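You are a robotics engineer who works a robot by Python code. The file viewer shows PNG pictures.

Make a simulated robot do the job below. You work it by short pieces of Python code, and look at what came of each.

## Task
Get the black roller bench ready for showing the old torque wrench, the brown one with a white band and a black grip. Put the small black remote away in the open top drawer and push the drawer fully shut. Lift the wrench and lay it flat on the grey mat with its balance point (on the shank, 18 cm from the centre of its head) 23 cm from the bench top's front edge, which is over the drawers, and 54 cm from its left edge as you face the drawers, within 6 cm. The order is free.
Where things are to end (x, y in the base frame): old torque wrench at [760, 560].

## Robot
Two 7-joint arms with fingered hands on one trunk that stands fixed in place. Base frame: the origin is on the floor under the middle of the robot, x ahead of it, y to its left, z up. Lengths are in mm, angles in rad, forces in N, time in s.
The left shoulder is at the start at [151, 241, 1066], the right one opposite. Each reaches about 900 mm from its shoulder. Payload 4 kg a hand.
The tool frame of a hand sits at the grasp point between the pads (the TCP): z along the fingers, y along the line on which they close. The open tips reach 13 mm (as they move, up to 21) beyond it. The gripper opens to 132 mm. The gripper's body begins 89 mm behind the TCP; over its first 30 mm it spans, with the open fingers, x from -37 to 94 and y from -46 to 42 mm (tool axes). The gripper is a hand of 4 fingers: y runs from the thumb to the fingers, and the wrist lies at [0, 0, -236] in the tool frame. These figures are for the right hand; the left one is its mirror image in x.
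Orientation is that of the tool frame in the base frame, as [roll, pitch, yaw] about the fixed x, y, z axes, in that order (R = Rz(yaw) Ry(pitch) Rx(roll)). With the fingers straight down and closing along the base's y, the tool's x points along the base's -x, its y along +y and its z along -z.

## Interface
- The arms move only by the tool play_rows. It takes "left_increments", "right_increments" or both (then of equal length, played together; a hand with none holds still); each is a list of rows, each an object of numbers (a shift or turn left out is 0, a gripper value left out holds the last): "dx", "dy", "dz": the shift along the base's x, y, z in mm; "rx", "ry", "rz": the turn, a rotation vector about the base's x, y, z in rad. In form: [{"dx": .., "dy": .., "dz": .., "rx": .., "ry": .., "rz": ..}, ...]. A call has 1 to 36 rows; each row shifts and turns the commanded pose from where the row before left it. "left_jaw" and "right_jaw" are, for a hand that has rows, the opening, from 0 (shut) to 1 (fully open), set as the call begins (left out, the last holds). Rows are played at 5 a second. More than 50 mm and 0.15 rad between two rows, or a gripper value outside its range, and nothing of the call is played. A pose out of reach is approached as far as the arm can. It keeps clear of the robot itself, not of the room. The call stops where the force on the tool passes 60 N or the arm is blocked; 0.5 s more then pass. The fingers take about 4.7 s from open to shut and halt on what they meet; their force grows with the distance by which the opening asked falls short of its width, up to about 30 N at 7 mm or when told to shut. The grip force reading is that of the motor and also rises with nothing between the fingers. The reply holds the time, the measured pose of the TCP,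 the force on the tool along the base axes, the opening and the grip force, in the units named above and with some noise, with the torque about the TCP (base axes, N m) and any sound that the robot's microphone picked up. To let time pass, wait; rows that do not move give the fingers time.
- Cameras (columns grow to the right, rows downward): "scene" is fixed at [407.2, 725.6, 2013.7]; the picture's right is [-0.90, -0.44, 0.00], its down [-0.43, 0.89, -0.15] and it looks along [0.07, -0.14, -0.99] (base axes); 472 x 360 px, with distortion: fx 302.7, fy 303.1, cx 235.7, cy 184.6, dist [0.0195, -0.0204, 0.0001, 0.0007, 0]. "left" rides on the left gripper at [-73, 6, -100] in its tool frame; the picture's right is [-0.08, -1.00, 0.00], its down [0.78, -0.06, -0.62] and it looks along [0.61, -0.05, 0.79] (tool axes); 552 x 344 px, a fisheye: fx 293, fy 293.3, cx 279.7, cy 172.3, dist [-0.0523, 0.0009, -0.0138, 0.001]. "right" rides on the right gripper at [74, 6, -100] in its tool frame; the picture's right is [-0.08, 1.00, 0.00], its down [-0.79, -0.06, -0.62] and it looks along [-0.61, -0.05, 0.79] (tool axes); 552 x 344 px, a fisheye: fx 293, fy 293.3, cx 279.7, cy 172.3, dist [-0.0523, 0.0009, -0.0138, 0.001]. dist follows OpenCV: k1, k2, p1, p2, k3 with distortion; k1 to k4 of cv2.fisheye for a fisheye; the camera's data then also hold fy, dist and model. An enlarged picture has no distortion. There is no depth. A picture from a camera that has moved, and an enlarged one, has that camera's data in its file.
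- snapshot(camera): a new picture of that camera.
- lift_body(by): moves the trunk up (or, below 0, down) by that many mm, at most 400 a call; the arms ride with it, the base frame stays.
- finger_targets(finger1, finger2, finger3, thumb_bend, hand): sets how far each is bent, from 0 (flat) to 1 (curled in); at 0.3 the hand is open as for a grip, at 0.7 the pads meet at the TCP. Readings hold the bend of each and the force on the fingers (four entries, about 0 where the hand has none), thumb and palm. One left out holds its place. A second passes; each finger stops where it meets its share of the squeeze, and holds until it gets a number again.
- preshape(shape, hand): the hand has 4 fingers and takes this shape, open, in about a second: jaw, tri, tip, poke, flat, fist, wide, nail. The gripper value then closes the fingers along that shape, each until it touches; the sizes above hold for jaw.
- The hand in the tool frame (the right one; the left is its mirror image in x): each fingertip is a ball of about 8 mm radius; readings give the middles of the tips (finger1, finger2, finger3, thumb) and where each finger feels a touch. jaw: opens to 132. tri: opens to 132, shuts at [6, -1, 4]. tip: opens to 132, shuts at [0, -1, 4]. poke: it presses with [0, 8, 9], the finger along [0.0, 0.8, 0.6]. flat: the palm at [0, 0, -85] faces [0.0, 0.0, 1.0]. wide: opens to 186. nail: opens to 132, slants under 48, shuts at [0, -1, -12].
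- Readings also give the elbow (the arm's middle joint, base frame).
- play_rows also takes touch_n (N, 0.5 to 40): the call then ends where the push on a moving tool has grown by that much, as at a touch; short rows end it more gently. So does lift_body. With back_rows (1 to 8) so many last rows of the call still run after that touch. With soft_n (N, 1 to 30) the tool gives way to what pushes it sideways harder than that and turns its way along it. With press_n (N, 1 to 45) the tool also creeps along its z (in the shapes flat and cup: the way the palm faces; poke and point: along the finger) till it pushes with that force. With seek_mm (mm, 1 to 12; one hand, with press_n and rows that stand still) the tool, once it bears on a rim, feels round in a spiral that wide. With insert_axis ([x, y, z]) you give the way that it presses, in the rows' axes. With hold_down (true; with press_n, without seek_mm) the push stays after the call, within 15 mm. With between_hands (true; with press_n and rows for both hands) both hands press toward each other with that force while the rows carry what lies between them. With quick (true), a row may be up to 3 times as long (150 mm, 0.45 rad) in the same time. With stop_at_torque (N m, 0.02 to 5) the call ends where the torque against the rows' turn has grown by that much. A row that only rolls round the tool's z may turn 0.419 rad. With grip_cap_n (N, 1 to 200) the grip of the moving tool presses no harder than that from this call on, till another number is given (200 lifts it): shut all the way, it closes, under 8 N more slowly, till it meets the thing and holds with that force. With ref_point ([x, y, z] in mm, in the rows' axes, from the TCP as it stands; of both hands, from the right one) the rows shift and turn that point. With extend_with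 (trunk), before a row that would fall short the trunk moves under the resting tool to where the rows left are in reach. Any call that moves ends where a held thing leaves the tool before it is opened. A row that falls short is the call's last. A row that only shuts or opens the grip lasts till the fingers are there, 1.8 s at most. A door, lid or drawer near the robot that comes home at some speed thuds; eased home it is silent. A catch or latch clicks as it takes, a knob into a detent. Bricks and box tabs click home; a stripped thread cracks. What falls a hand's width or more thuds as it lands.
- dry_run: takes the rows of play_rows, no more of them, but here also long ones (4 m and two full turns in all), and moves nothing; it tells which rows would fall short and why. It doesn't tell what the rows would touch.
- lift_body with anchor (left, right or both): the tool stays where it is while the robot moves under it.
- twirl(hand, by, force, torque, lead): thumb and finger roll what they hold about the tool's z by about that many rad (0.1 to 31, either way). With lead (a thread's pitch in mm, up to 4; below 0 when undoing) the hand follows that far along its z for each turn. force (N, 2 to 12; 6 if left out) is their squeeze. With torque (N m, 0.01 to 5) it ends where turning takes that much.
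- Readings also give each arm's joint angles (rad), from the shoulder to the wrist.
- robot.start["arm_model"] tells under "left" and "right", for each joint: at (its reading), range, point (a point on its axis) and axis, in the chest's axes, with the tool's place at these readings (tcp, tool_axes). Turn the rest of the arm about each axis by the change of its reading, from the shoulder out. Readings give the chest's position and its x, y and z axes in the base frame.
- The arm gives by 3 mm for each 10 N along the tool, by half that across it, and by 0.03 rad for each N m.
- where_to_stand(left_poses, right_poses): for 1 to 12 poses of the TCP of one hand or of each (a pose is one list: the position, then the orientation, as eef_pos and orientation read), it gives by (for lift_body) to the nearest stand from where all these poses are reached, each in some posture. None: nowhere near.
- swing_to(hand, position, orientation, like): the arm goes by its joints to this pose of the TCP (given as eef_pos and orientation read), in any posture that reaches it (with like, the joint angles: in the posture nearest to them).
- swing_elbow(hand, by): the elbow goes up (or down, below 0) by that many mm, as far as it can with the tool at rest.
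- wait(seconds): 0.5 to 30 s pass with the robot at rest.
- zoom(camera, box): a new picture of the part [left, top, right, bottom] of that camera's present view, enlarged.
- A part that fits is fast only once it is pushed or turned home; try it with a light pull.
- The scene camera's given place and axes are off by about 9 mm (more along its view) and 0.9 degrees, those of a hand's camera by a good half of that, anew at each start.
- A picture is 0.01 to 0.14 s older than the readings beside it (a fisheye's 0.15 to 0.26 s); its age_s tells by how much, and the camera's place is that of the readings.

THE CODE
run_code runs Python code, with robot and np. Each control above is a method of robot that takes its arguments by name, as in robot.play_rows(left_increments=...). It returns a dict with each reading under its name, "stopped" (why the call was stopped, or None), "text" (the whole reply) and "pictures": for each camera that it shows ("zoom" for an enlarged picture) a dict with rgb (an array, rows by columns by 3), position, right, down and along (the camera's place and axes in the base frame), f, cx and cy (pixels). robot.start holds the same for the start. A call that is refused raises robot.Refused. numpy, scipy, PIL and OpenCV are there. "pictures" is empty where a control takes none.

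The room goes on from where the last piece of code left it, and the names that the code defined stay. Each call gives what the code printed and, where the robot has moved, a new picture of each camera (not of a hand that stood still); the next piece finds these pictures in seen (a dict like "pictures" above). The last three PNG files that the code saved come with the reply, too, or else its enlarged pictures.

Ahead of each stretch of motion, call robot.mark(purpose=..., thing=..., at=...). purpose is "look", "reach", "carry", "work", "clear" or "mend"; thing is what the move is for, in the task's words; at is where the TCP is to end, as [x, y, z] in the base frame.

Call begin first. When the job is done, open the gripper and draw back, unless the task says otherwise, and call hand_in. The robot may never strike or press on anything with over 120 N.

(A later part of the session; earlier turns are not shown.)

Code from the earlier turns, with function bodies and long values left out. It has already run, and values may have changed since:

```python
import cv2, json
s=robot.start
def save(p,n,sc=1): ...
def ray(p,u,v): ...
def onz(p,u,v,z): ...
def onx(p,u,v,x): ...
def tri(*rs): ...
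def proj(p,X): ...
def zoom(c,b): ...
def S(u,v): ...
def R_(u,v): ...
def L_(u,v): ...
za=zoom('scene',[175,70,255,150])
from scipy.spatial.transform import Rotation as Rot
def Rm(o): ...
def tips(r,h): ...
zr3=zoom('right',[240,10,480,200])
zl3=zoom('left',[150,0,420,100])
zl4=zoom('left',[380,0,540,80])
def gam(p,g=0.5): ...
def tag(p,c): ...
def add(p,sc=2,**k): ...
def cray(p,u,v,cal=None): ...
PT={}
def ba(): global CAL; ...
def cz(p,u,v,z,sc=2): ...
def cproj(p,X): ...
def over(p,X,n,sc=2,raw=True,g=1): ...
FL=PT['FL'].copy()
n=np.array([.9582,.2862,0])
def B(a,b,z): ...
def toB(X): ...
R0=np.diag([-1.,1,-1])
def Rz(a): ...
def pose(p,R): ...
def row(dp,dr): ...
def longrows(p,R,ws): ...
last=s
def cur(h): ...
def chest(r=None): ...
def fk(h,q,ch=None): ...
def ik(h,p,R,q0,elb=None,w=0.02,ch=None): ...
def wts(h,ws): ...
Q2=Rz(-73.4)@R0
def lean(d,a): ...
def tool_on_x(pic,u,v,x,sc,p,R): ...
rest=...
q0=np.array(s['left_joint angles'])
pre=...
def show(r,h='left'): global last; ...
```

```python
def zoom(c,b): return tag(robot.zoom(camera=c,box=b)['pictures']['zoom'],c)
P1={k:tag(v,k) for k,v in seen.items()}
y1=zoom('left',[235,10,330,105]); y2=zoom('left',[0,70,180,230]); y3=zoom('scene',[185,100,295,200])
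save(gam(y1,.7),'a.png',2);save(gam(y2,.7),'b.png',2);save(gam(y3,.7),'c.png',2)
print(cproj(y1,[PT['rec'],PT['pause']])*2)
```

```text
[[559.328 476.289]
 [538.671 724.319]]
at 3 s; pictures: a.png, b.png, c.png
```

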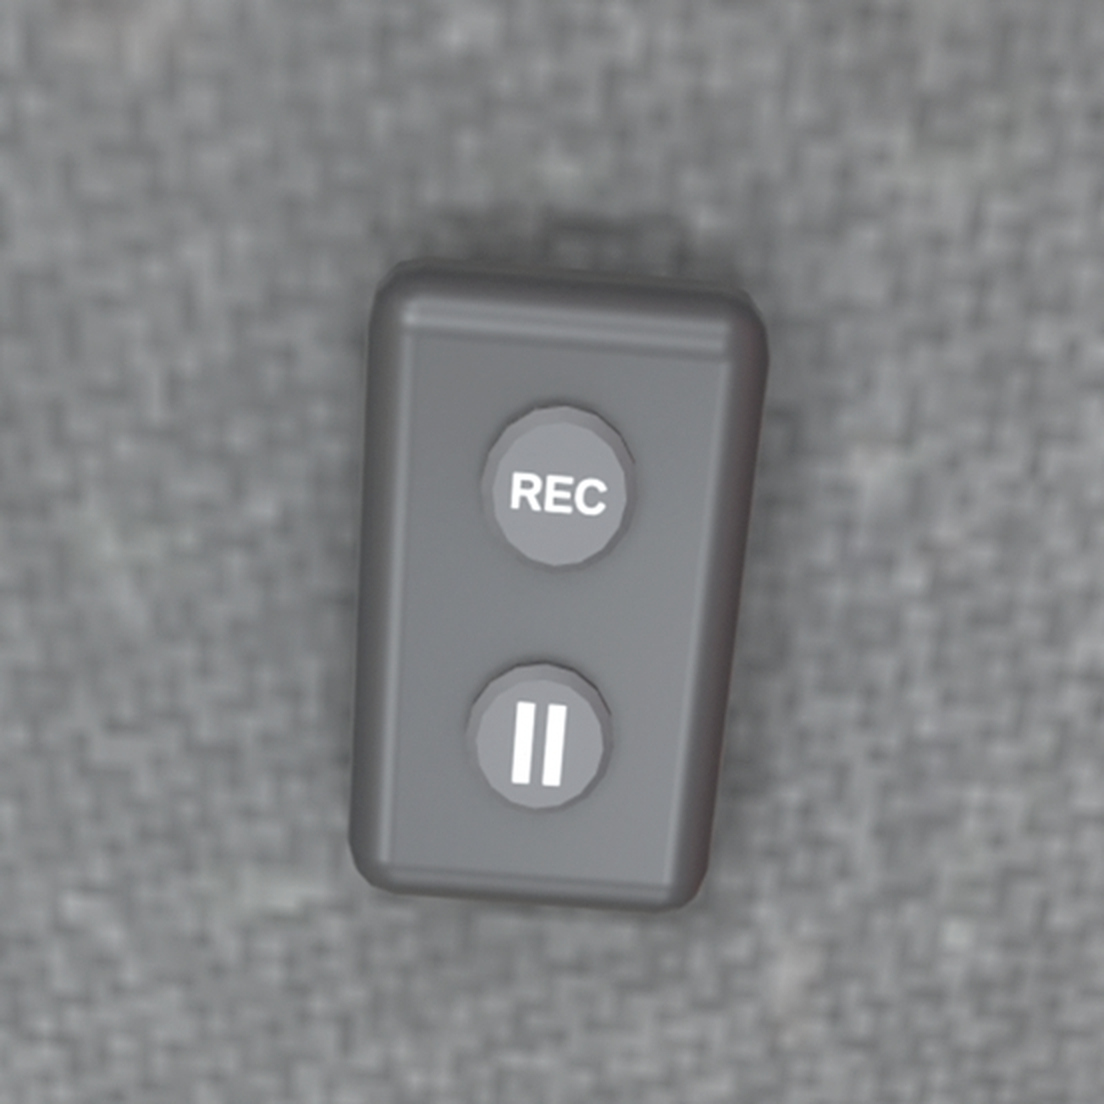

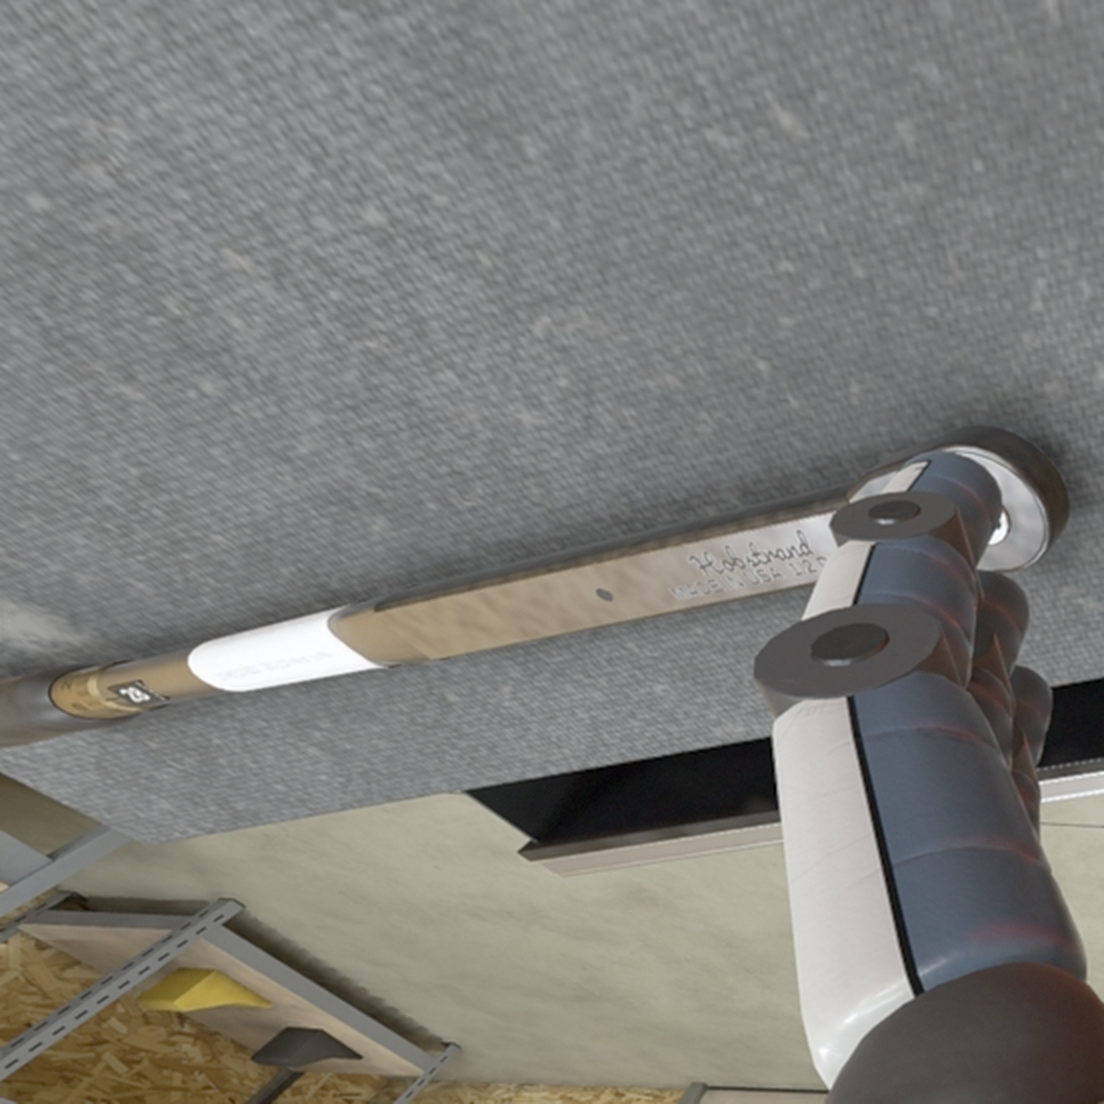

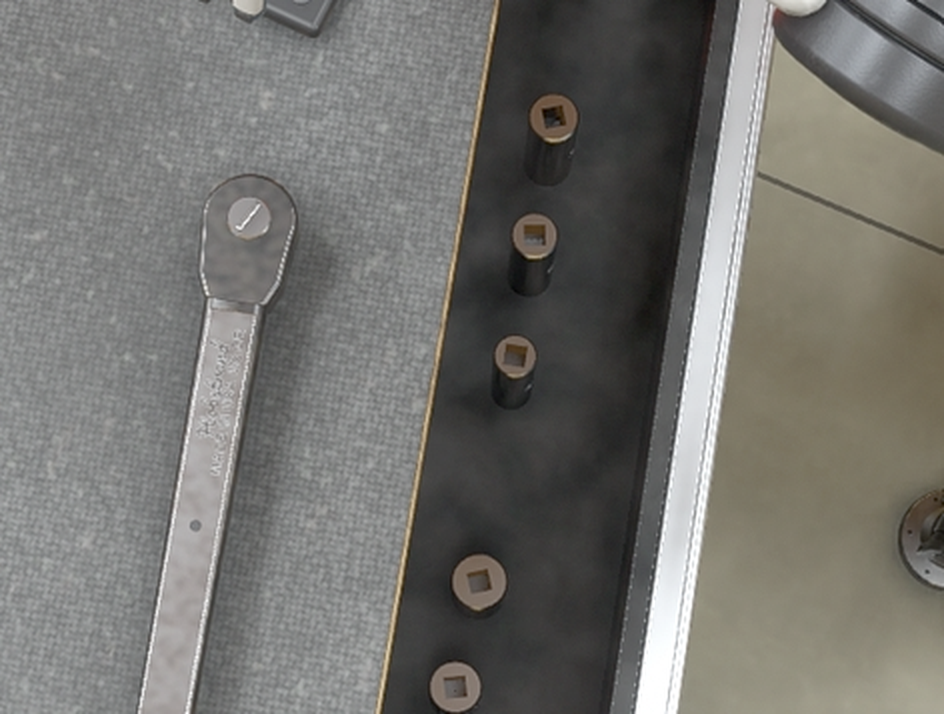

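```python
add(y1,rec=(558,494),pause=(538,744)); add(y2,dot=(604,595),n28=(135,693),FL=(157,844),dfl=(531,841),hl=(562,876))
ba()
def ortho(p,x0,x1,y0,y1_,z,st=1.):
    xs=np.arange(x0,x1,st);ys=np.arange(y0,y1_,st);X,Y=np.meshgrid(xs,ys)
    uv=cproj(p,np.stack([X.ravel(),Y.ravel(),np.full(X.size,z)],1)).astype(np.float32)
    g=cv2.cvtColor(p['rgb'],cv2.COLOR_RGB2GRAY).astype(np.float32)
    im=cv2.remap(g,uv[:,0].reshape(X.shape),uv[:,1].reshape(X.shape),cv2.INTER_LINEAR)
    return cv2.GaussianBlur(im,(0,0),1.5)-cv2.GaussianBlur(im,(0,0),6)
y4=zoom('left',[170,10,390,170])
def ncc(a,b): a=a-a.mean();b=b-b.mean();return float((a*b).sum()/np.sqrt((a*a).sum()*(b*b).sum()))
for z in range(866,890,2):
    print(z,round(ncc(ortho(y4,635,680,215,330,z),ortho(zl4,635,680,215,330,z)),2),round(ncc(ortho(y4,635,680,215,330,z),ortho(za,635,680,215,330,z)),2))
zt=PT['rec'][2]-6
print([cz(y1,u,v,zt).round(1) for u,v in [(369,330),(349,830),(768,360),(710,850),(530,907)]], cz(y1,570,266,zt-8))
```

```text
16.436236720032284 {'scene': array([-4.839, -4.716,  4.83 ,  0.011,  0.003,  0.004]), 'left': array([  0.87 ,   1.631, -13.479,  -0.004,  -0.001,   0.004]), 'right': array([ 0.28 ,  5.498,  2.655, -0.003, -0.005,  0.003])}
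FL [ 383.8 1010.   874.8] [2.1 2.2 3.2]
L0 [ 463.4  534.2 1177.3] [0.9 1.  1.5]
L1 [ 439.8  534.  1177.6] [0.9 0.9 1.5]
L2 [ 417.   533.5 1178. ] [0.9 0.9 1.5]
R1 [ 457.4  123.4 1123.9] [0.9 1.1 1.4]
R2 [ 480.5  123.9 1124. ] [0.9 1.1 1.3]
dfl [270.7 940.3 782. ] [2.4 2.4 4.5]
dfr [546.3   5.7 805.7] [1.8 2.2 5.1]
dot [622.3 576.2 916.9] [1.4 1.  1.7]
hl [238.7 921.8 790.8] [2.4 2.3 3.5]
hr [514.5   0.4 802.7] [1.5 2.1 4.8]
l0 [ 464.2  533.8 1177.7] [0.9 1.  1.3]
l1 [ 440.1  534.2 1177.3] [1.  1.  1.3]
l2 [ 417.8  533.5 1178. ] [1.1 1.  1.2]
l3 [ 440.   383.1 1178.2] [1.  1.2 1.3]
n0 [535.4 863.3 907.6] [1.8 1.7 2.9]
n28 [545.8 829.6 907.8] [1.8 1.5 2.5]
pause [709.  282.5 897. ] [1.2 0.9 1.8]
r0 [ 433.8  123.6 1123.5] [0.9 1.1 1.3]
r1 [ 457.5  123.4 1124. ] [1.  1.  1.2]
r2 [ 480.5  123.7 1123.9] [1.1 1.  1.2]
r3 [ 457.2  -24.9 1124.1] [1.2 1.4 1.4]
rec [731.  282.4 896.9] [1.1 0.9 1.9]
s1 [377.8 883.9 726.2] [2.4 2.4 4.3]
s2 [400.7 822.4 725.1] [2.3 2.2 4.3]
s3 [415.7 758.2 727.5] [2.2 1.9 3.4]
s4 [438.  696.5 726.9] [2.  1.8 3.1]
s5 [452.6 632.5 727.8] [2.  1.7 3. ]
s6 [475.  571.  729.3] [1.9 1.5 2.9]
s7 [489.6 507.1 729.1] [1.8 1.5 2.8]
t1 [526.8 382.4 770. ] [1.6 1.3 2.5]
t2 [548.2 310.7 770.5] [1.5 1.3 2.4]
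t3 [569.6 238.2 770.9] [1.5 1.3 2.6]
[('left', 'dfl', 2.3), ('right', 'dfr', 1.8), ('left', 'dfl', 1.7)]
866 0.04 -0.01
868 -0.01 -0.07
870 -0.06 -0.1
872 -0.06 -0.07
874 0.0 0.01
876 0.21 0.19
878 0.65 0.56
880 0.97 0.91
882 0.78 0.91
884 0.33 0.56
886 0.06 0.2
888 -0.03 0.03
[array([741.8, 299.9, 890.9]), array([697.2, 300.1, 890.9]), array([742.1, 264.5, 890.9]), array([697.9, 264.4, 890.9]), array([690.8, 281.7, 890.9])] [746.8   282.427 882.91 ]
at 3 s; pictures: 092_zoom.png
```

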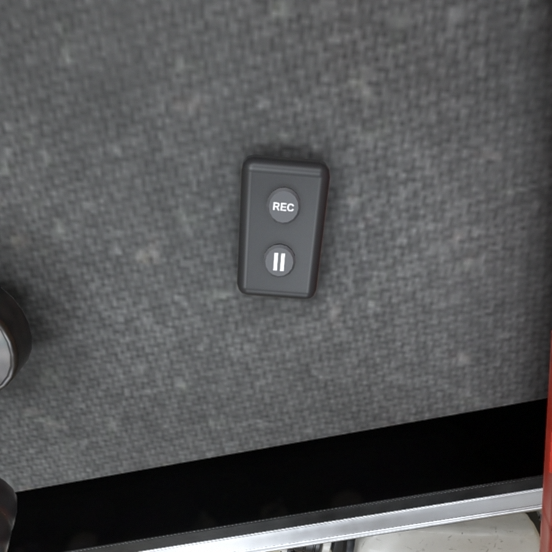

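```python
from scipy.interpolate import PchipInterpolator
from scipy.spatial.transform import Slerp
def mkrows(p,R,ws,N,ease=True,smooth=0.):
    # ws: waypoints (pos,rot); corners are rounded by a Gaussian of `smooth` mm
    P=np.array([p]+[np.array(w[0],float) for w in ws]); Rs=Rot.from_matrix([R]+[w[1] for w in ws])
    d=np.hypot(np.linalg.norm(np.diff(P,axis=0),axis=1),200*(Rs[1:]*Rs[:-1].inv()).magnitude())+1e-6
    u=np.r_[0,np.cumsum(d)]; g=np.linspace(0,u[-1],1001)
    X=np.stack([np.interp(g,u,P[:,i]) for i in range(3)],1); V=(Slerp(u,Rs)(g)*Rs[0].inv()).as_rotvec()
    Y=np.c_[X,V]
    if smooth:
        from scipy.ndimage import gaussian_filter1d as gf
        E=np.r_[2*Y[0]-Y[:0:-1],Y,2*Y[-1]-Y[-2::-1]]; Y=gf(E,smooth/u[-1]*1000,axis=0)[1000:2001]
    w=np.ones(N)
    if ease:
        k=min(3,N//2)
        for i in range(k): w[i]=w[-1-i]=(i+1)/(k+1)
    t=np.r_[0,np.cumsum(w)]/w.sum()*u[-1]
    Yi=np.stack([np.interp(t,g,Y[:,i]) for i in range(6)],1)
    Ri=Rot.from_rotvec(Yi[:,3:])
    global PATH; PATH=Yi
    return [row(Yi[i+1,:3]-Yi[i,:3],(Ri[i+1]*Ri[i].inv()).as_rotvec()) for i in range(N)]
def go(ws,N,smooth=0.,ease=True,h='left',**k):
    rows=mkrows(*cur(h),ws,N,ease,smooth)
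    t=robot.dry_run(**{h+'_increments':rows})['text'].split('\n')[0]
    if 'every row' not in t: print('NOT PLAYED',t); return
    show(robot.play_rows(**{h+'_increments':rows},**k),h)
go([([719.7,283.2,912],R0)],15,left_jaw=0.38)
```

```text
stopped: None
clock: 6.7
left_eef_pos: [718.5, 283.5, 911.9]
left_orientation: [-3.141, -0.002, -3.141]
left_contact_force: [0.7, -0.5, -0.1]
left_moment: [-0.01, -0.03, -0.02]
left_width: 49.2
left_grasp_force: 0.1
left_shape: jaw
left_bend: [0.55, 0.55, 0.55, 0.55]
left_finger forces: [0.0, 0.0, 0.1, 0.0, 0.0, 0.0]
left_fingertips: [[-23.0, 31.4, 5.1], [0.0, 31.8, 5.6], [22.7, 32.6, 4.9], [0.2, -33.7, 3.7]]
left_joint angles: [2.646, 0.358, 0.442, 1.218, -0.611, -1.185, 1.848]
left_elbow: [422.0, 346.8, 1244.3]
left joints allow a turn about the tool's z of: [5.061, -1.745]
trunk travel left (down, up): [-85.0, 266.0]
chest position: [132.9, 0.9, 1073.6]
at 7 s; pictures: scene, left
```

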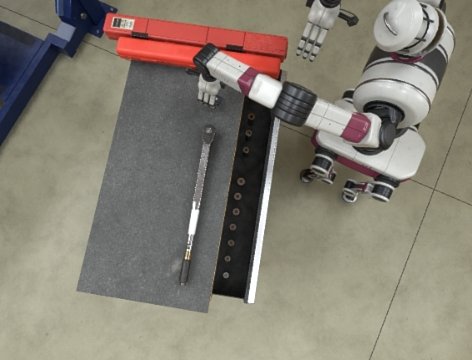

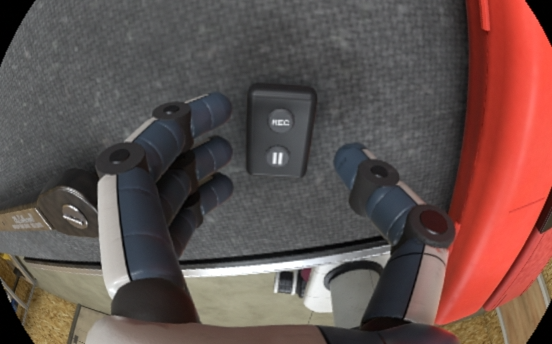

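```python
P2={k:tag(v,k) for k,v in seen.items()}
over(P2['left'],list(tips(last,'left'))+[PT['rec'],PT['pause']],'a.png',2.2,raw=False,g=.7)
y5=zoom('left',[0,130,130,270]); save(gam(y5,.6),'b.png',2)
p,R=cur('left')
print([tool_on_x(P2['left'],u,v,x,1,p,R) for u,v,x in [(170,109,-32),(120,155,-33),(97,165,-31),(379,171,-9),(434,221,-10),(455,226,-9)]])
print(cz(P2['left'],281,122,897,1),cz(P2['left'],277,158,897,1))
```

```text
[array([-32. ,  44.6, -13.1]), array([-33. ,  51. , -46.6]), array([-31. ,  59.3, -49.7]), array([ -9. , -44.5, -15.2]), array([-10. , -60.2, -46.3]), array([ -9. , -71. , -48.5])]
[731.423 282.648 897.   ] [709.447 283.127 897.   ]
at 7 s; pictures: a.png, b.png
```

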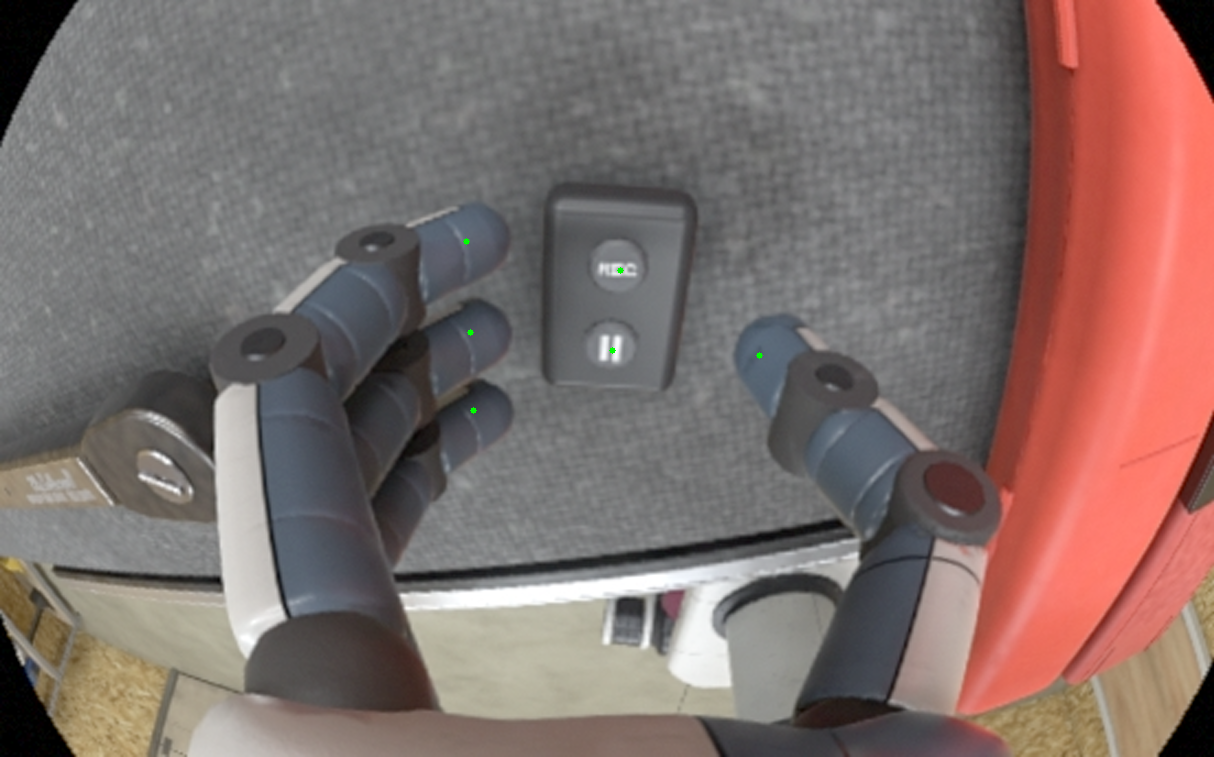

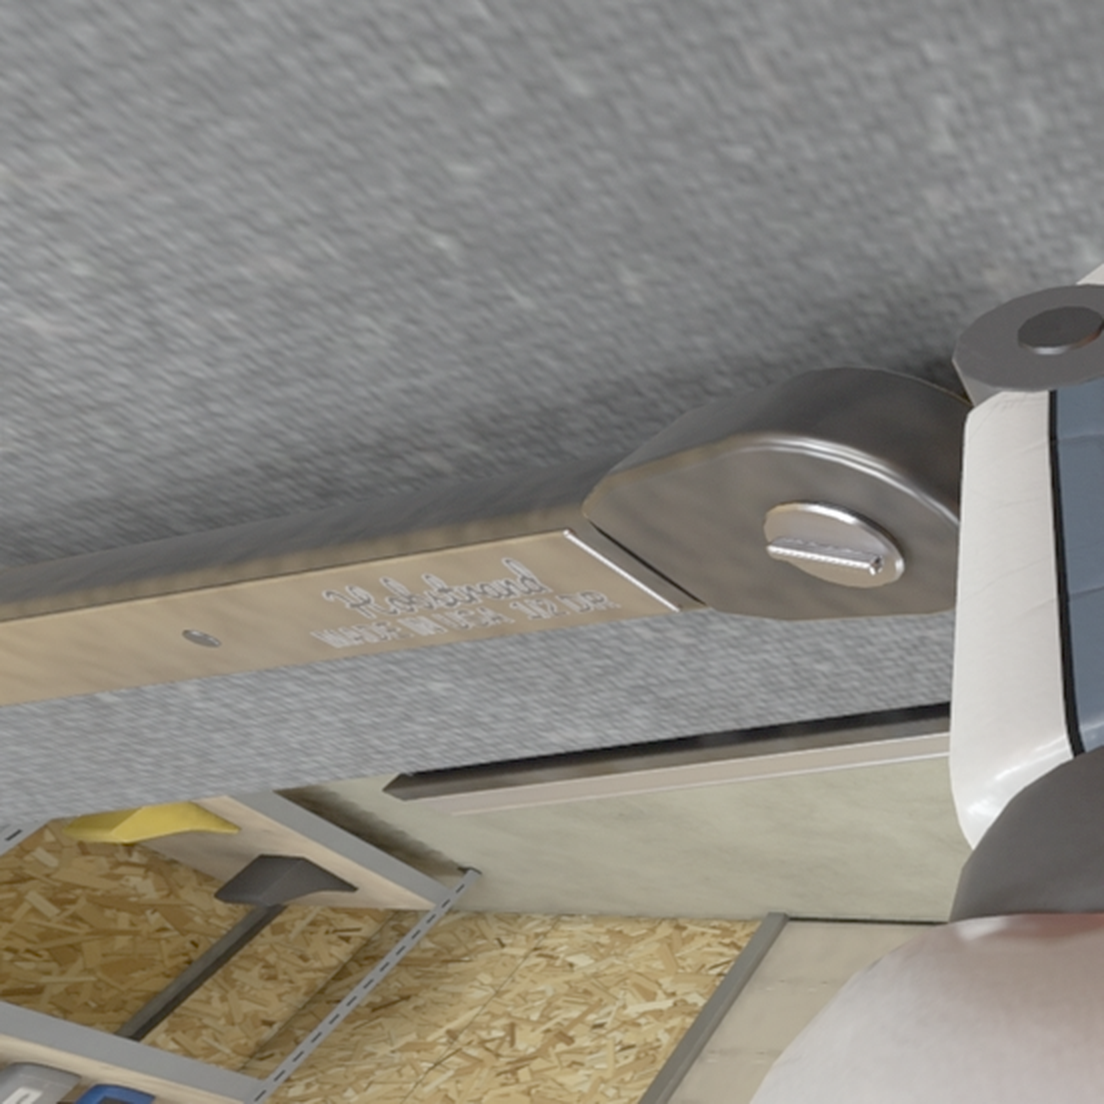

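```python
robot.mark(purpose='reach',thing='small black remote',at=[720,283,894])
go([([719.5,283.4,894.3],R0)],4,ease=False,touch_n=4)
show(robot.play_rows(left_increments=[{}],left_jaw=0,grip_cap_n=12))
```

```text
stopped: None
clock: 8.0
left_eef_pos: [720.1, 284.2, 895.4]
left_orientation: [3.14, -0.002, -3.141]
left_contact_force: [-1.0, 0.0, -0.3]
left_moment: [-0.02, 0.01, -0.02]
left_width: 49.2
left_grasp_force: 0.0
left_shape: jaw
left_bend: [0.55, 0.55, 0.55, 0.55]
left_finger forces: [0.0, 0.0, 0.1, 0.1, 0.0, 0.0]
left_fingertips: [[-23.0, 31.4, 5.1], [0.0, 31.8, 5.6], [22.7, 32.6, 4.9], [0.2, -33.7, 3.7]]
left_joint angles: [2.621, 0.358, 0.431, 1.229, -0.614, -1.147, 1.85]
left_elbow: [426.2, 347.8, 1240.3]
left joints allow a turn about the tool's z of: [5.061, -1.745]
trunk travel left (down, up): [-85.0, 266.0]
chest position: [132.7, 0.9, 1073.7]
stopped: None
clock: 9.6
left_eef_pos: [720.0, 284.2, 895.3]
left_orientation: [-3.141, -0.002, -3.141]
left_contact_force: [0.1, 0.8, 0.5]
left_mean force: [-0.05, 0.09, 0.25]
left_moment: [-0.03, 0.0, 0.01]
left_width: 33.4
left_grasp_force: 11.8
left_shape: jaw
left_bend: [0.6, 0.6, 0.6, 0.6]
left_finger forces: [3.5, 3.4, 3.5, 0.0, 10.5, 0.1]
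left_fingertips: [[-23.4, 23.9, 5.3], [-0.5, 23.4, 4.8], [23.0, 24.1, 4.0], [-0.6, -25.1, 3.2]]
left_touch: [[-23.2, 18.4, 4.8], [0.0, 17.8, 4.4], [23.7, 17.9, 5.3], [-0.6, -17.7, 2.6]]
left_joint angles: [2.621, 0.358, 0.431, 1.229, -0.614, -1.147, 1.85]
left_elbow: [426.2, 347.8, 1240.3]
left joints allow a turn about the tool's z of: [5.061, -1.745]
trunk travel left (down, up): [-85.0, 266.0]
chest position: [132.8, 0.9, 1073.7]
at 10 s; pictures: scene, left
```

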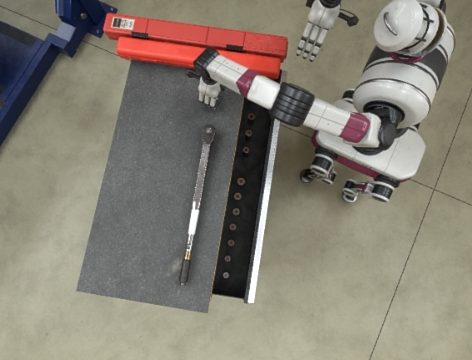

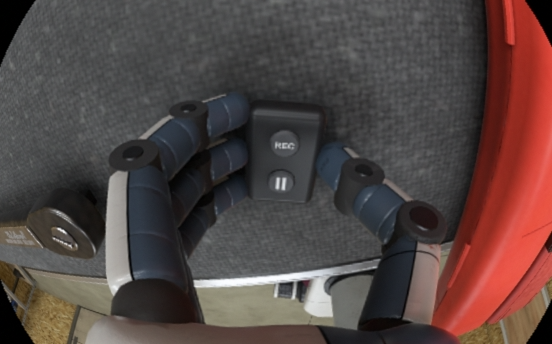

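```python
robot.mark(purpose='carry',thing='small black remote',at=[float(x) for x in B(579,-56,706).round()])
ws=[([718,285,960],R0),(B(600,-60,960),Rz(-66)@R0),(B(579,-78,890),Q2)]
print(robot.dry_run(left_increments=longrows(*cur('left'),ws+rest[3:]))['text'])
go(ws,17,smooth=22)
```

```text
left hand would fall short: row 6 (row 6: joint 4 at its end (1 is at the shoulder); short by 44.0 mm and 0.07 rad; another posture of the arm reaches the last pose; with extend_with the robot looks for a place from which the rows are in reach)
left fingertips at the last pose, as now bent (base frame): [[790.0, 545.0, 903.0], [784.0, 567.0, 903.0], [777.0, 589.0, 903.0], [737.0, 553.0, 898.0]]
stopped: None
clock: 13.5
left_eef_pos: [475.6, 433.5, 889.3]
left_orientation: [3.141, 0.004, 1.859]
left_contact_force: [-0.2, 0.2, -0.7]
left_moment: [0.0, 0.0, -0.01]
left_width: 33.3
left_grasp_force: 11.8
left_shape: jaw
left_bend: [0.61, 0.61, 0.61, 0.6]
left_finger forces: [3.8, 3.9, 3.8, 0.0, 11.4, 0.0]
left_fingertips: [[-23.4, 23.9, 5.3], [-0.5, 23.4, 4.8], [23.0, 24.1, 4.0], [-0.6, -25.1, 3.2]]
left_touch: [[-23.4, 18.0, 5.5], [-0.2, 18.4, 5.6], [23.5, 18.3, 5.3], [-0.1, -17.6, 2.8]]
left_joint angles: [2.817, 1.51, 0.906, 2.105, -1.445, -1.689, 0.874]
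left_elbow: [198.8, 582.4, 1082.7]
left joints allow a turn about the tool's z of: [3.84, -2.094]
trunk travel left (down, up): [-85.0, 266.0]
chest position: [134.5, 0.3, 1071.6]
at 14 s; pictures: scene, left
```

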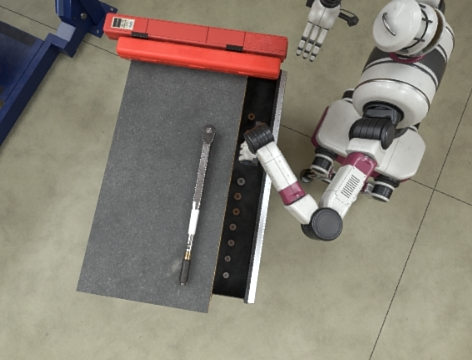

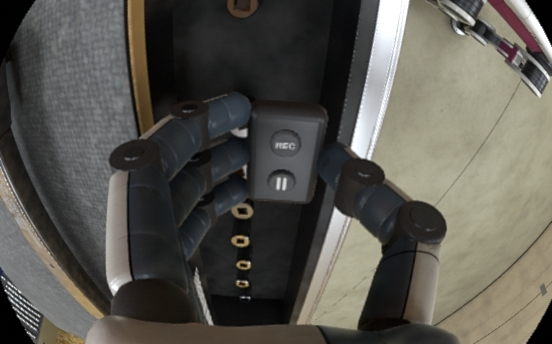

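```python
P3={k:tag(v,k) for k,v in seen.items()}
pr=tag(robot.snapshot(camera='right')['pictures']['right'],'right')
w1=zoom('right',[430,0,552,130]); w2=zoom('left',[100,0,440,200])
save(gam(pr,.6),'a.png',2);over(w1,list(tips(last,'left')),'b.png',2,raw=False,g=.6);save(gam(w2,.55),'c.png',2)
```

```text
at 14 s; pictures: a.png, b.png, c.png
```

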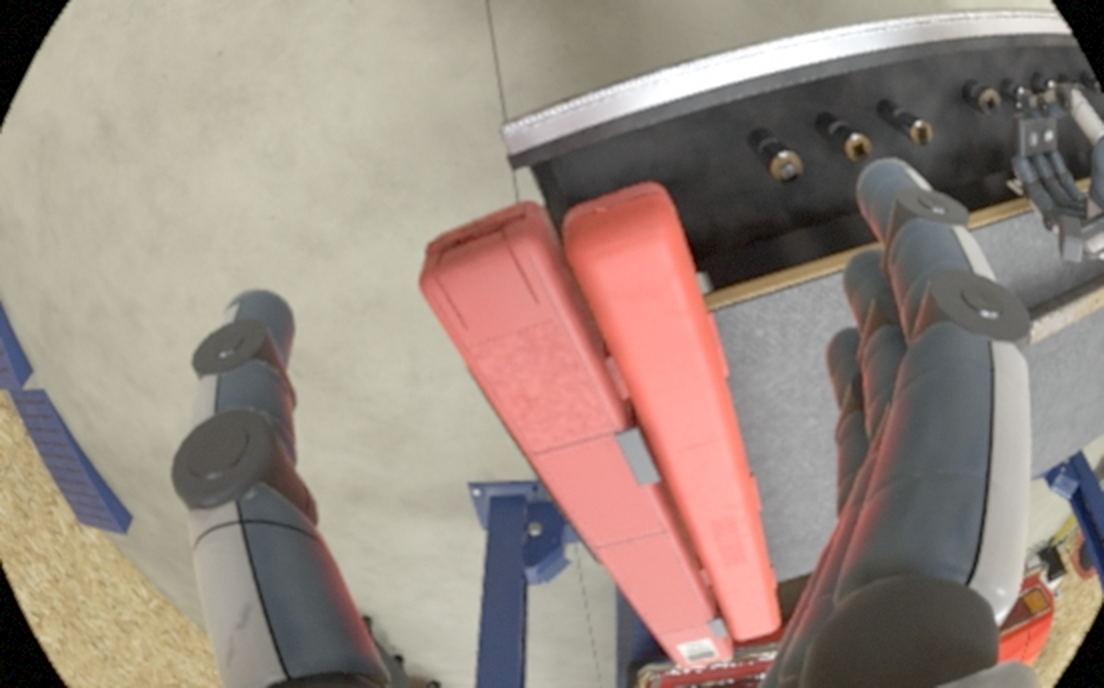

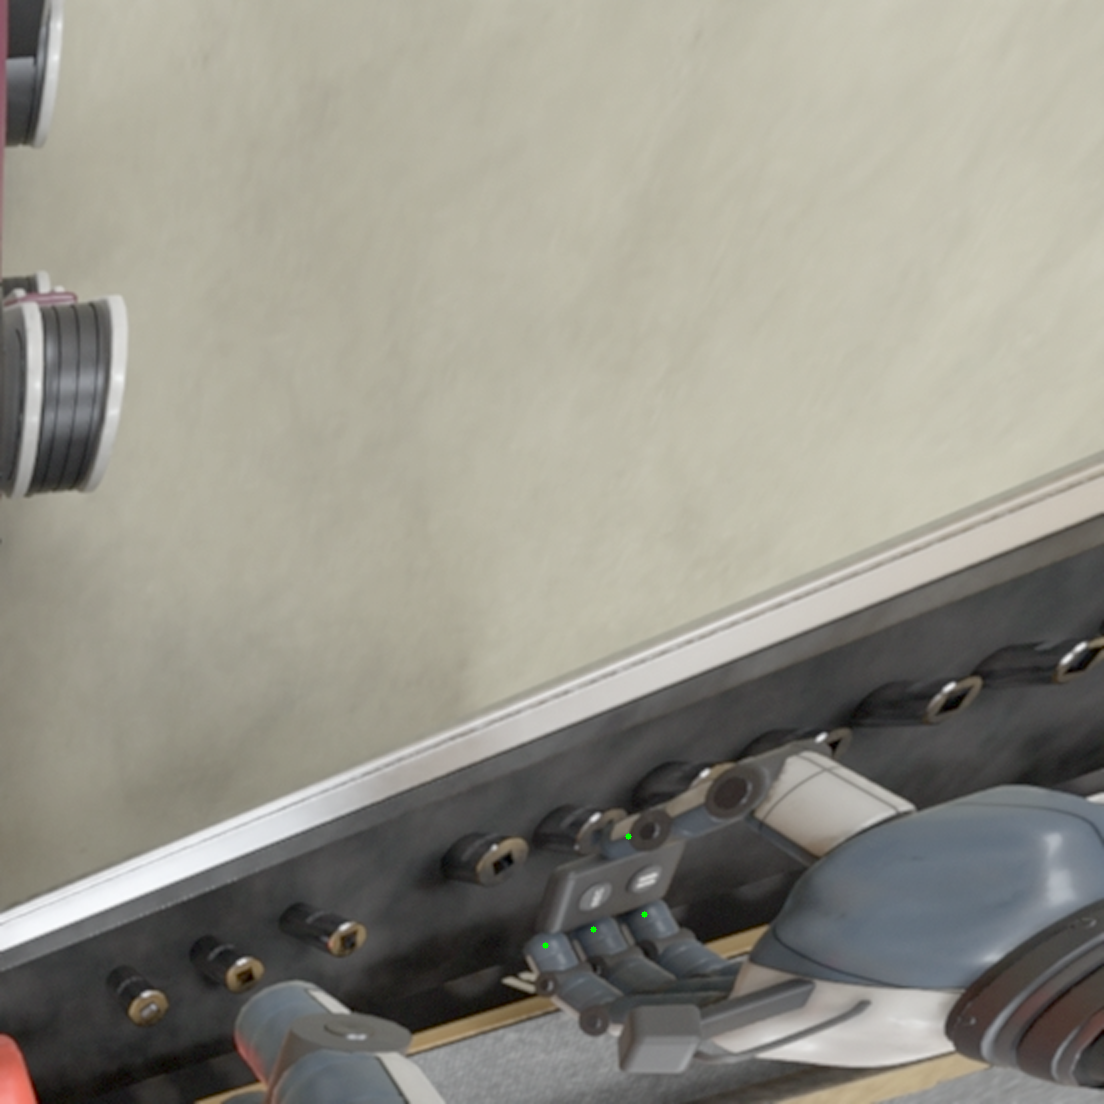

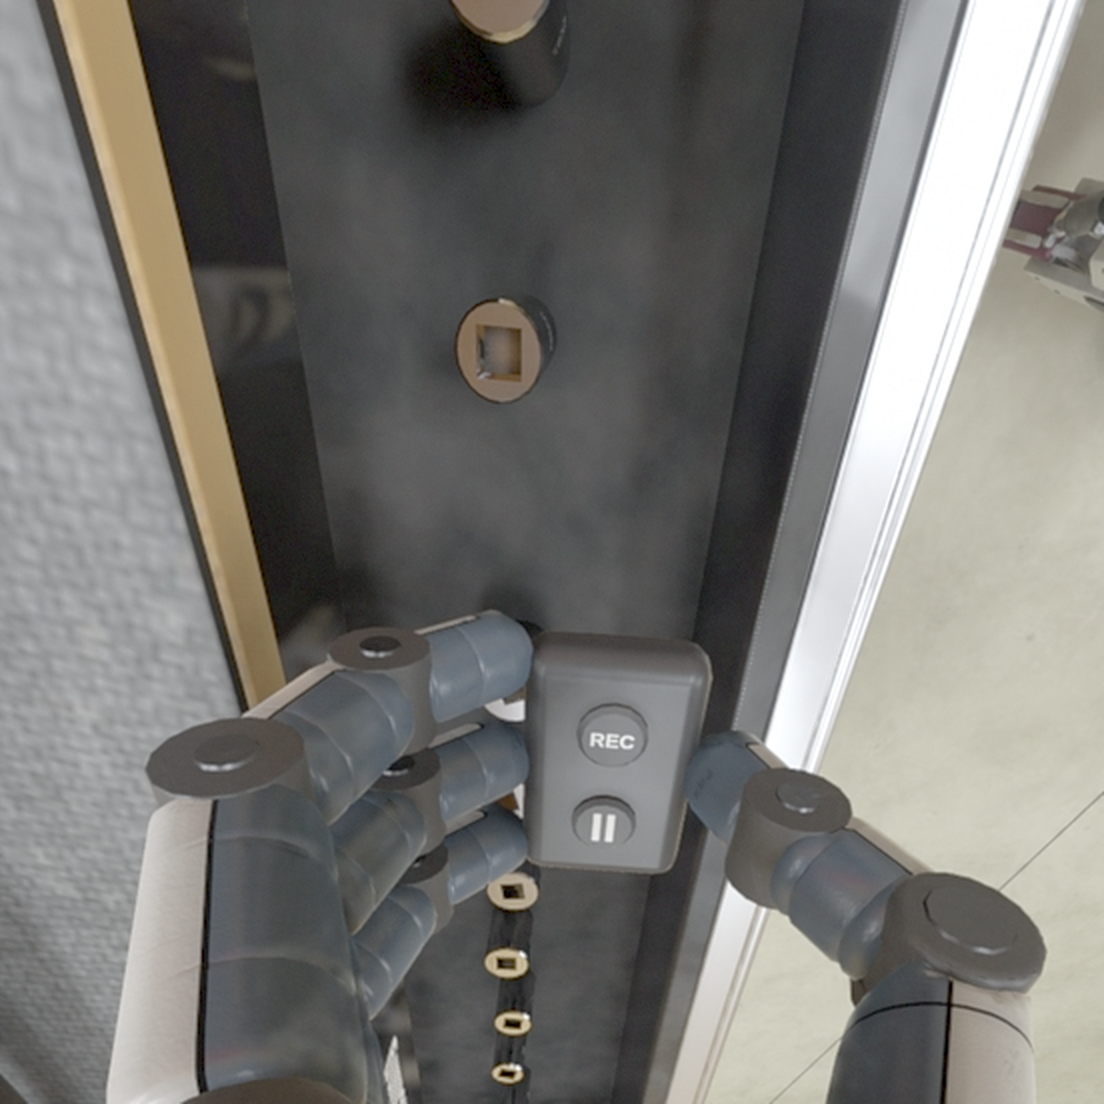

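```python
def c2(p,u,v,sc=2): return cray(p,(u+.5)/sc-.5,(v+.5)/sc-.5)
p,R=cur('left')
for nm,a,b in [('thumb kn',(733,792),(968,915)),('fing kn',(594,1020),(227,749)),('thumb d',(650,829),(798,795)),('fing d',(546,985),(377,645))]:
    X,er=tri(c2(w1,*a),c2(w2,*b)); print(nm,(R.T@(X-p)).round(1),er)
print('thumb prox',[tool_on_x(w1,u,v,0,2,p,R) for u,v in [(750,760),(800,750),(830,757),(915,808),(1010,785)]])
def edge(*o):
    A=[];b=[]
    for p_,u,v in o:
        a,d=c2(p_,u,v); a2=np.array([(a-FL)@n,a[2]]); d2=np.array([d@n,d[2]]); d2/=np.linalg.norm(d2); m=np.array([-d2[1],d2[0]]); A.append(m); b.append(m@a2)
    x=np.linalg.lstsq(np.array(A),np.array(b),rcond=None)[0]; return x.round(1),(np.array(A)@x-b).round(1)
print('wall top inner',edge((w2,820,360),(w2,735,725),(zr3,1100,205),(zr3,700,357),(zl3,400,599),(zl3,800,505),(y3,640,500)))
print('floor-wall',edge((w2,745,340),(w2,697,630),(zl3,400,562),(zl3,800,462),(y3,629,500)))
print('handle outer',edge((w2,965,360),(w2,845,690),(zl3,400,674),(zl3,800,589),(y3,703,500)))
print('wood lower',edge((w2,208,360),(w2,280,680),(zr3,1100,586),(zr3,600,738)))
print('mat edge',edge((w2,138,360),(w2,235,680),(zr3,1100,619),(zr3,600,769),(zl3,600,188)))
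print('rail lower',edge((w2,303,360),(w2,340,590),(zr3,1100,512),(zr3,510,705)))
print('t1',toB(tri(c2(w2,499,352),c2(zr3,871,462),c2(zl3,712,301))[0]), toB(PT['s7']),toB(p))
print('t1 base',toB(cz(y3,511,388,690)),toB(cz(zr3,785,431,690)),toB(cz(y3,511,388,695)),toB(cz(zr3,785,431,695)))
```

```text
thumb kn [-13.  -52.4 -46.7] [0.6, 0.6]
fing kn [-31.6  48.3 -43.5] [0.5, 0.5]
thumb d [-11.2 -34.9 -17.6] [0.8, 0.8]
fing d [-31.9  38.2 -12.4] [0.9, 0.9]
thumb prox [array([  0. , -58.7, -35.4]), array([  0. , -62.2, -51. ]), array([  0. , -59.8, -61.4]), array([ -0. , -44.1, -92.6]), array([   0.,  -52., -111.])]
wall top inner (array([-126.7,  801.3]), array([ 1.3,  0.9, -0.4,  0.9, -1.5, -0.3, -0.8]))
floor-wall (array([-124.6,  712.3]), array([ 0.1,  0.6, -0.2, -0.6,  0.1]))
handle outer (array([-160.8,  806.3]), array([ 1.1, -1.1, -1.7,  1.6,  0.1]))
wood lower (array([ -4.7, 864.4]), array([ 0.5, -0.6, -0.5,  0.5]))
mat edge (array([ -0.8, 879.4]), array([ 0.8,  1.2, -1. , -0.6, -0.5]))
rail lower (array([ -0.2, 806.5]), array([ 0.3, -0.3,  0.4, -0.4]))
t1 [642.3 -42.9 769.7] [512.9 -42.4 729.1] [579.5 -76.9 889.3]
t1 base [644.8 -42.4 690. ] [639.7 -37.1 690. ] [643.5 -42.4 695. ] [642.3 -39.2 695. ]
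at 14 s; pictures: none, as the robot has not moved
```

```python
print([tool_on_x(w2,u,v,x,2,p,R) for u,v,x in [(146,772,-31),(305,745,-31),(1046,955,-12.5),(886,905,-12.5),(328,655,-31.3),(851,808,-10.6)]])
F=[(24,5,8.5),(38.2,-12.4,8),(48.3,-43.5,9.5),(31,-90,11),(31,-130,11),(26,-150,10),(26,-185,10),(45,-200,10),(45,-280,10)]
Th=[(-25,3,9),(-35,-17.6,10),(-52.4,-46.7,12),(-34,-92,12),(-40,-111,12),(-36,-138,12),(-26,-160,10),(-26,-185,10)]
Rem=[(-14,11,4),(14,11,4)]
C=np.concatenate([np.linspace(a,b,12) for L in (F,Th,Rem) for a,b in zip(L,L[1:])])
boxes={'wall':(-145,-126.5,600,802),'rail':(0,30,806,864),'wood':(-4.5,400,864,880)}
def clear(n0,z0,a):
    a=np.radians(a); N_=n0+C[:,0]*np.cos(a)+C[:,1]*np.sin(a); Z_=z0+C[:,0]*np.sin(a)-C[:,1]*np.cos(a)
    out=[]
    for x0,x1,y0,y1_ in boxes.values():
        dx=np.maximum(x0-N_,N_-x1);dy=np.maximum(y0-Z_,Z_-y1_)
        out.append((np.hypot(np.maximum(dx,0),np.maximum(dy,0))+np.minimum(np.maximum(dx,dy),0)-C[:,2]).min())
    return np.array(out)
ns=np.arange(-100,-20,.5)
for z0 in range(850,700,-10):
    o=[]
    for a in (-6,0,5,10,15,20,25):
        c=[clear(x,z0,a).min() for x in ns]; i=int(np.argmax(c)); o.append('%d:%5.1f/%4.1f'%(a,ns[i],c[i]))
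    print(z0,'  '.join(o))
```

```text
[array([-31. ,  55. , -48.7]), array([-31. ,  39.2, -41.2]), array([-12.5, -60.4, -53.7]), array([-12.5, -40.9, -45.9]), array([-31.3,  43.9, -17. ]), array([-10.6, -43.8, -21.1])]
850 -6:-100.0/34.2  0:-96.5/36.2  5:-90.5/35.3  10:-86.0/34.9  15:-82.0/34.8  20:-79.5/35.1  25:-77.5/35.3
840 -6:-95.5/28.7  0:-90.0/27.8  5:-85.5/27.7  10:-81.0/28.4  15:-77.5/29.4  20:-75.0/30.2  25:-72.5/30.3
830 -6:-88.5/21.5  0:-84.0/21.5  5:-80.5/22.2  10:-77.5/23.4  15:-74.0/24.9  20:-70.5/25.7  25:-67.0/25.5
820 -6:-82.5/16.6  0:-80.0/17.2  5:-77.0/18.7  10:-74.0/19.9  15:-70.5/20.6  20:-65.5/21.0  25:-61.0/19.9
810 -6:-78.5/14.9  0:-76.0/15.8  5:-73.5/16.0  10:-70.5/16.4  15:-66.0/16.5  20:-60.5/16.0  25:-54.5/14.6
800 -6:-76.0/13.5  0:-72.0/14.2  5:-68.5/14.6  10:-64.5/14.0  15:-60.0/12.7  20:-55.0/11.1  25:-48.5/ 9.1
790 -6:-74.0/11.6  0:-69.5/11.4  5:-65.0/11.1  10:-60.0/10.2  15:-54.0/ 9.1  20:-47.5/ 7.5  25:-43.5/ 5.8
780 -6:-71.5/ 9.0  0:-66.5/ 8.2  5:-61.5/ 7.4  10:-56.0/ 6.1  15:-50.0/ 4.8  20:-45.0/ 4.8  25:-42.5/ 4.8
770 -6:-69.0/ 6.5  0:-63.0/ 5.2  5:-58.0/ 3.8  10:-52.5/ 3.0  15:-48.5/ 3.3  20:-44.5/ 4.5  25:-41.5/ 4.8
760 -6:-65.5/ 4.8  0:-60.0/ 2.5  5:-56.0/ 2.2  10:-52.0/ 2.5  15:-48.5/ 3.3  20:-44.5/ 4.5  25:-41.0/ 5.0
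750 -6:-63.5/ 3.6  0:-58.0/ 3.7  5:-54.5/ 3.2  10:-51.5/ 2.9  15:-48.5/ 3.3  20:-44.5/ 4.5  25:-40.5/ 5.2
740 -6:-63.5/ 3.6  0:-56.5/ 5.5  5:-52.5/ 5.4  10:-49.0/ 5.5  15:-46.0/ 5.7  20:-43.5/ 5.8  25:-39.5/ 5.5
730 -6:-63.0/ 4.3  0:-55.0/ 7.1  5:-50.5/ 7.6  10:-46.5/ 8.1  15:-43.0/ 8.7  20:-39.0/ 8.8  25:-30.5/ 5.4
720 -6:-62.5/ 4.8  0:-53.0/ 8.6  5:-48.5/ 9.7  10:-44.0/10.7  15:-40.0/11.8  20:-31.5/ 9.2  25:-23.5/ 7.3
710 -6:-63.0/ 4.3  0:-52.0/10.0  5:-46.5/11.7  10:-41.5/13.3  15:-34.5/12.8  20:-26.5/11.5  25:-20.5/ 7.5
at 14 s; pictures: none, as the robot has not moved
```

```python
go([(B(579,-74,810),Q2),(B(579,-66.5,780),Q2)],9,smooth=8)
w3=zoom('left',[60,0,480,240]); w4=zoom('right',[420,10,530,120])
save(gam(w3,.55),'a.png',2);save(gam(w4,.55),'b.png',2); print(toB(cur('left')[0]))
```

```text
stopped: None
clock: 15.8
left_eef_pos: [484.3, 437.0, 780.0]
left_orientation: [-3.14, 0.002, 1.857]
left_contact_force: [-0.2, 0.4, -0.2]
left_moment: [-0.01, 0.0, 0.02]
left_width: 33.3
left_grasp_force: 12.1
left_shape: jaw
left_bend: [0.61, 0.61, 0.61, 0.6]
left_finger forces: [3.8, 3.9, 3.8, 0.0, 11.5, 0.0]
left_fingertips: [[-23.4, 23.9, 5.3], [-0.5, 23.4, 4.8], [23.0, 24.1, 4.0], [-0.6, -25.1, 3.2]]
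left_touch: [[-23.7, 18.1, 4.6], [0.4, 17.8, 4.8], [23.5, 17.1, 5.1], [0.2, -18.2, 2.3]]
left_joint angles: [2.534, 1.494, 0.852, 2.082, -1.618, -1.4, 0.862]
left_elbow: [203.1, 583.2, 1072.2]
left joints allow a turn about the tool's z of: [3.84, -2.094]
trunk travel left (down, up): [-83.0, 268.0]
chest position: [135.4, -0.5, 1070.2]
[578.6 -67.6 780. ]
at 16 s; pictures: scene, left, a.png, b.png
```

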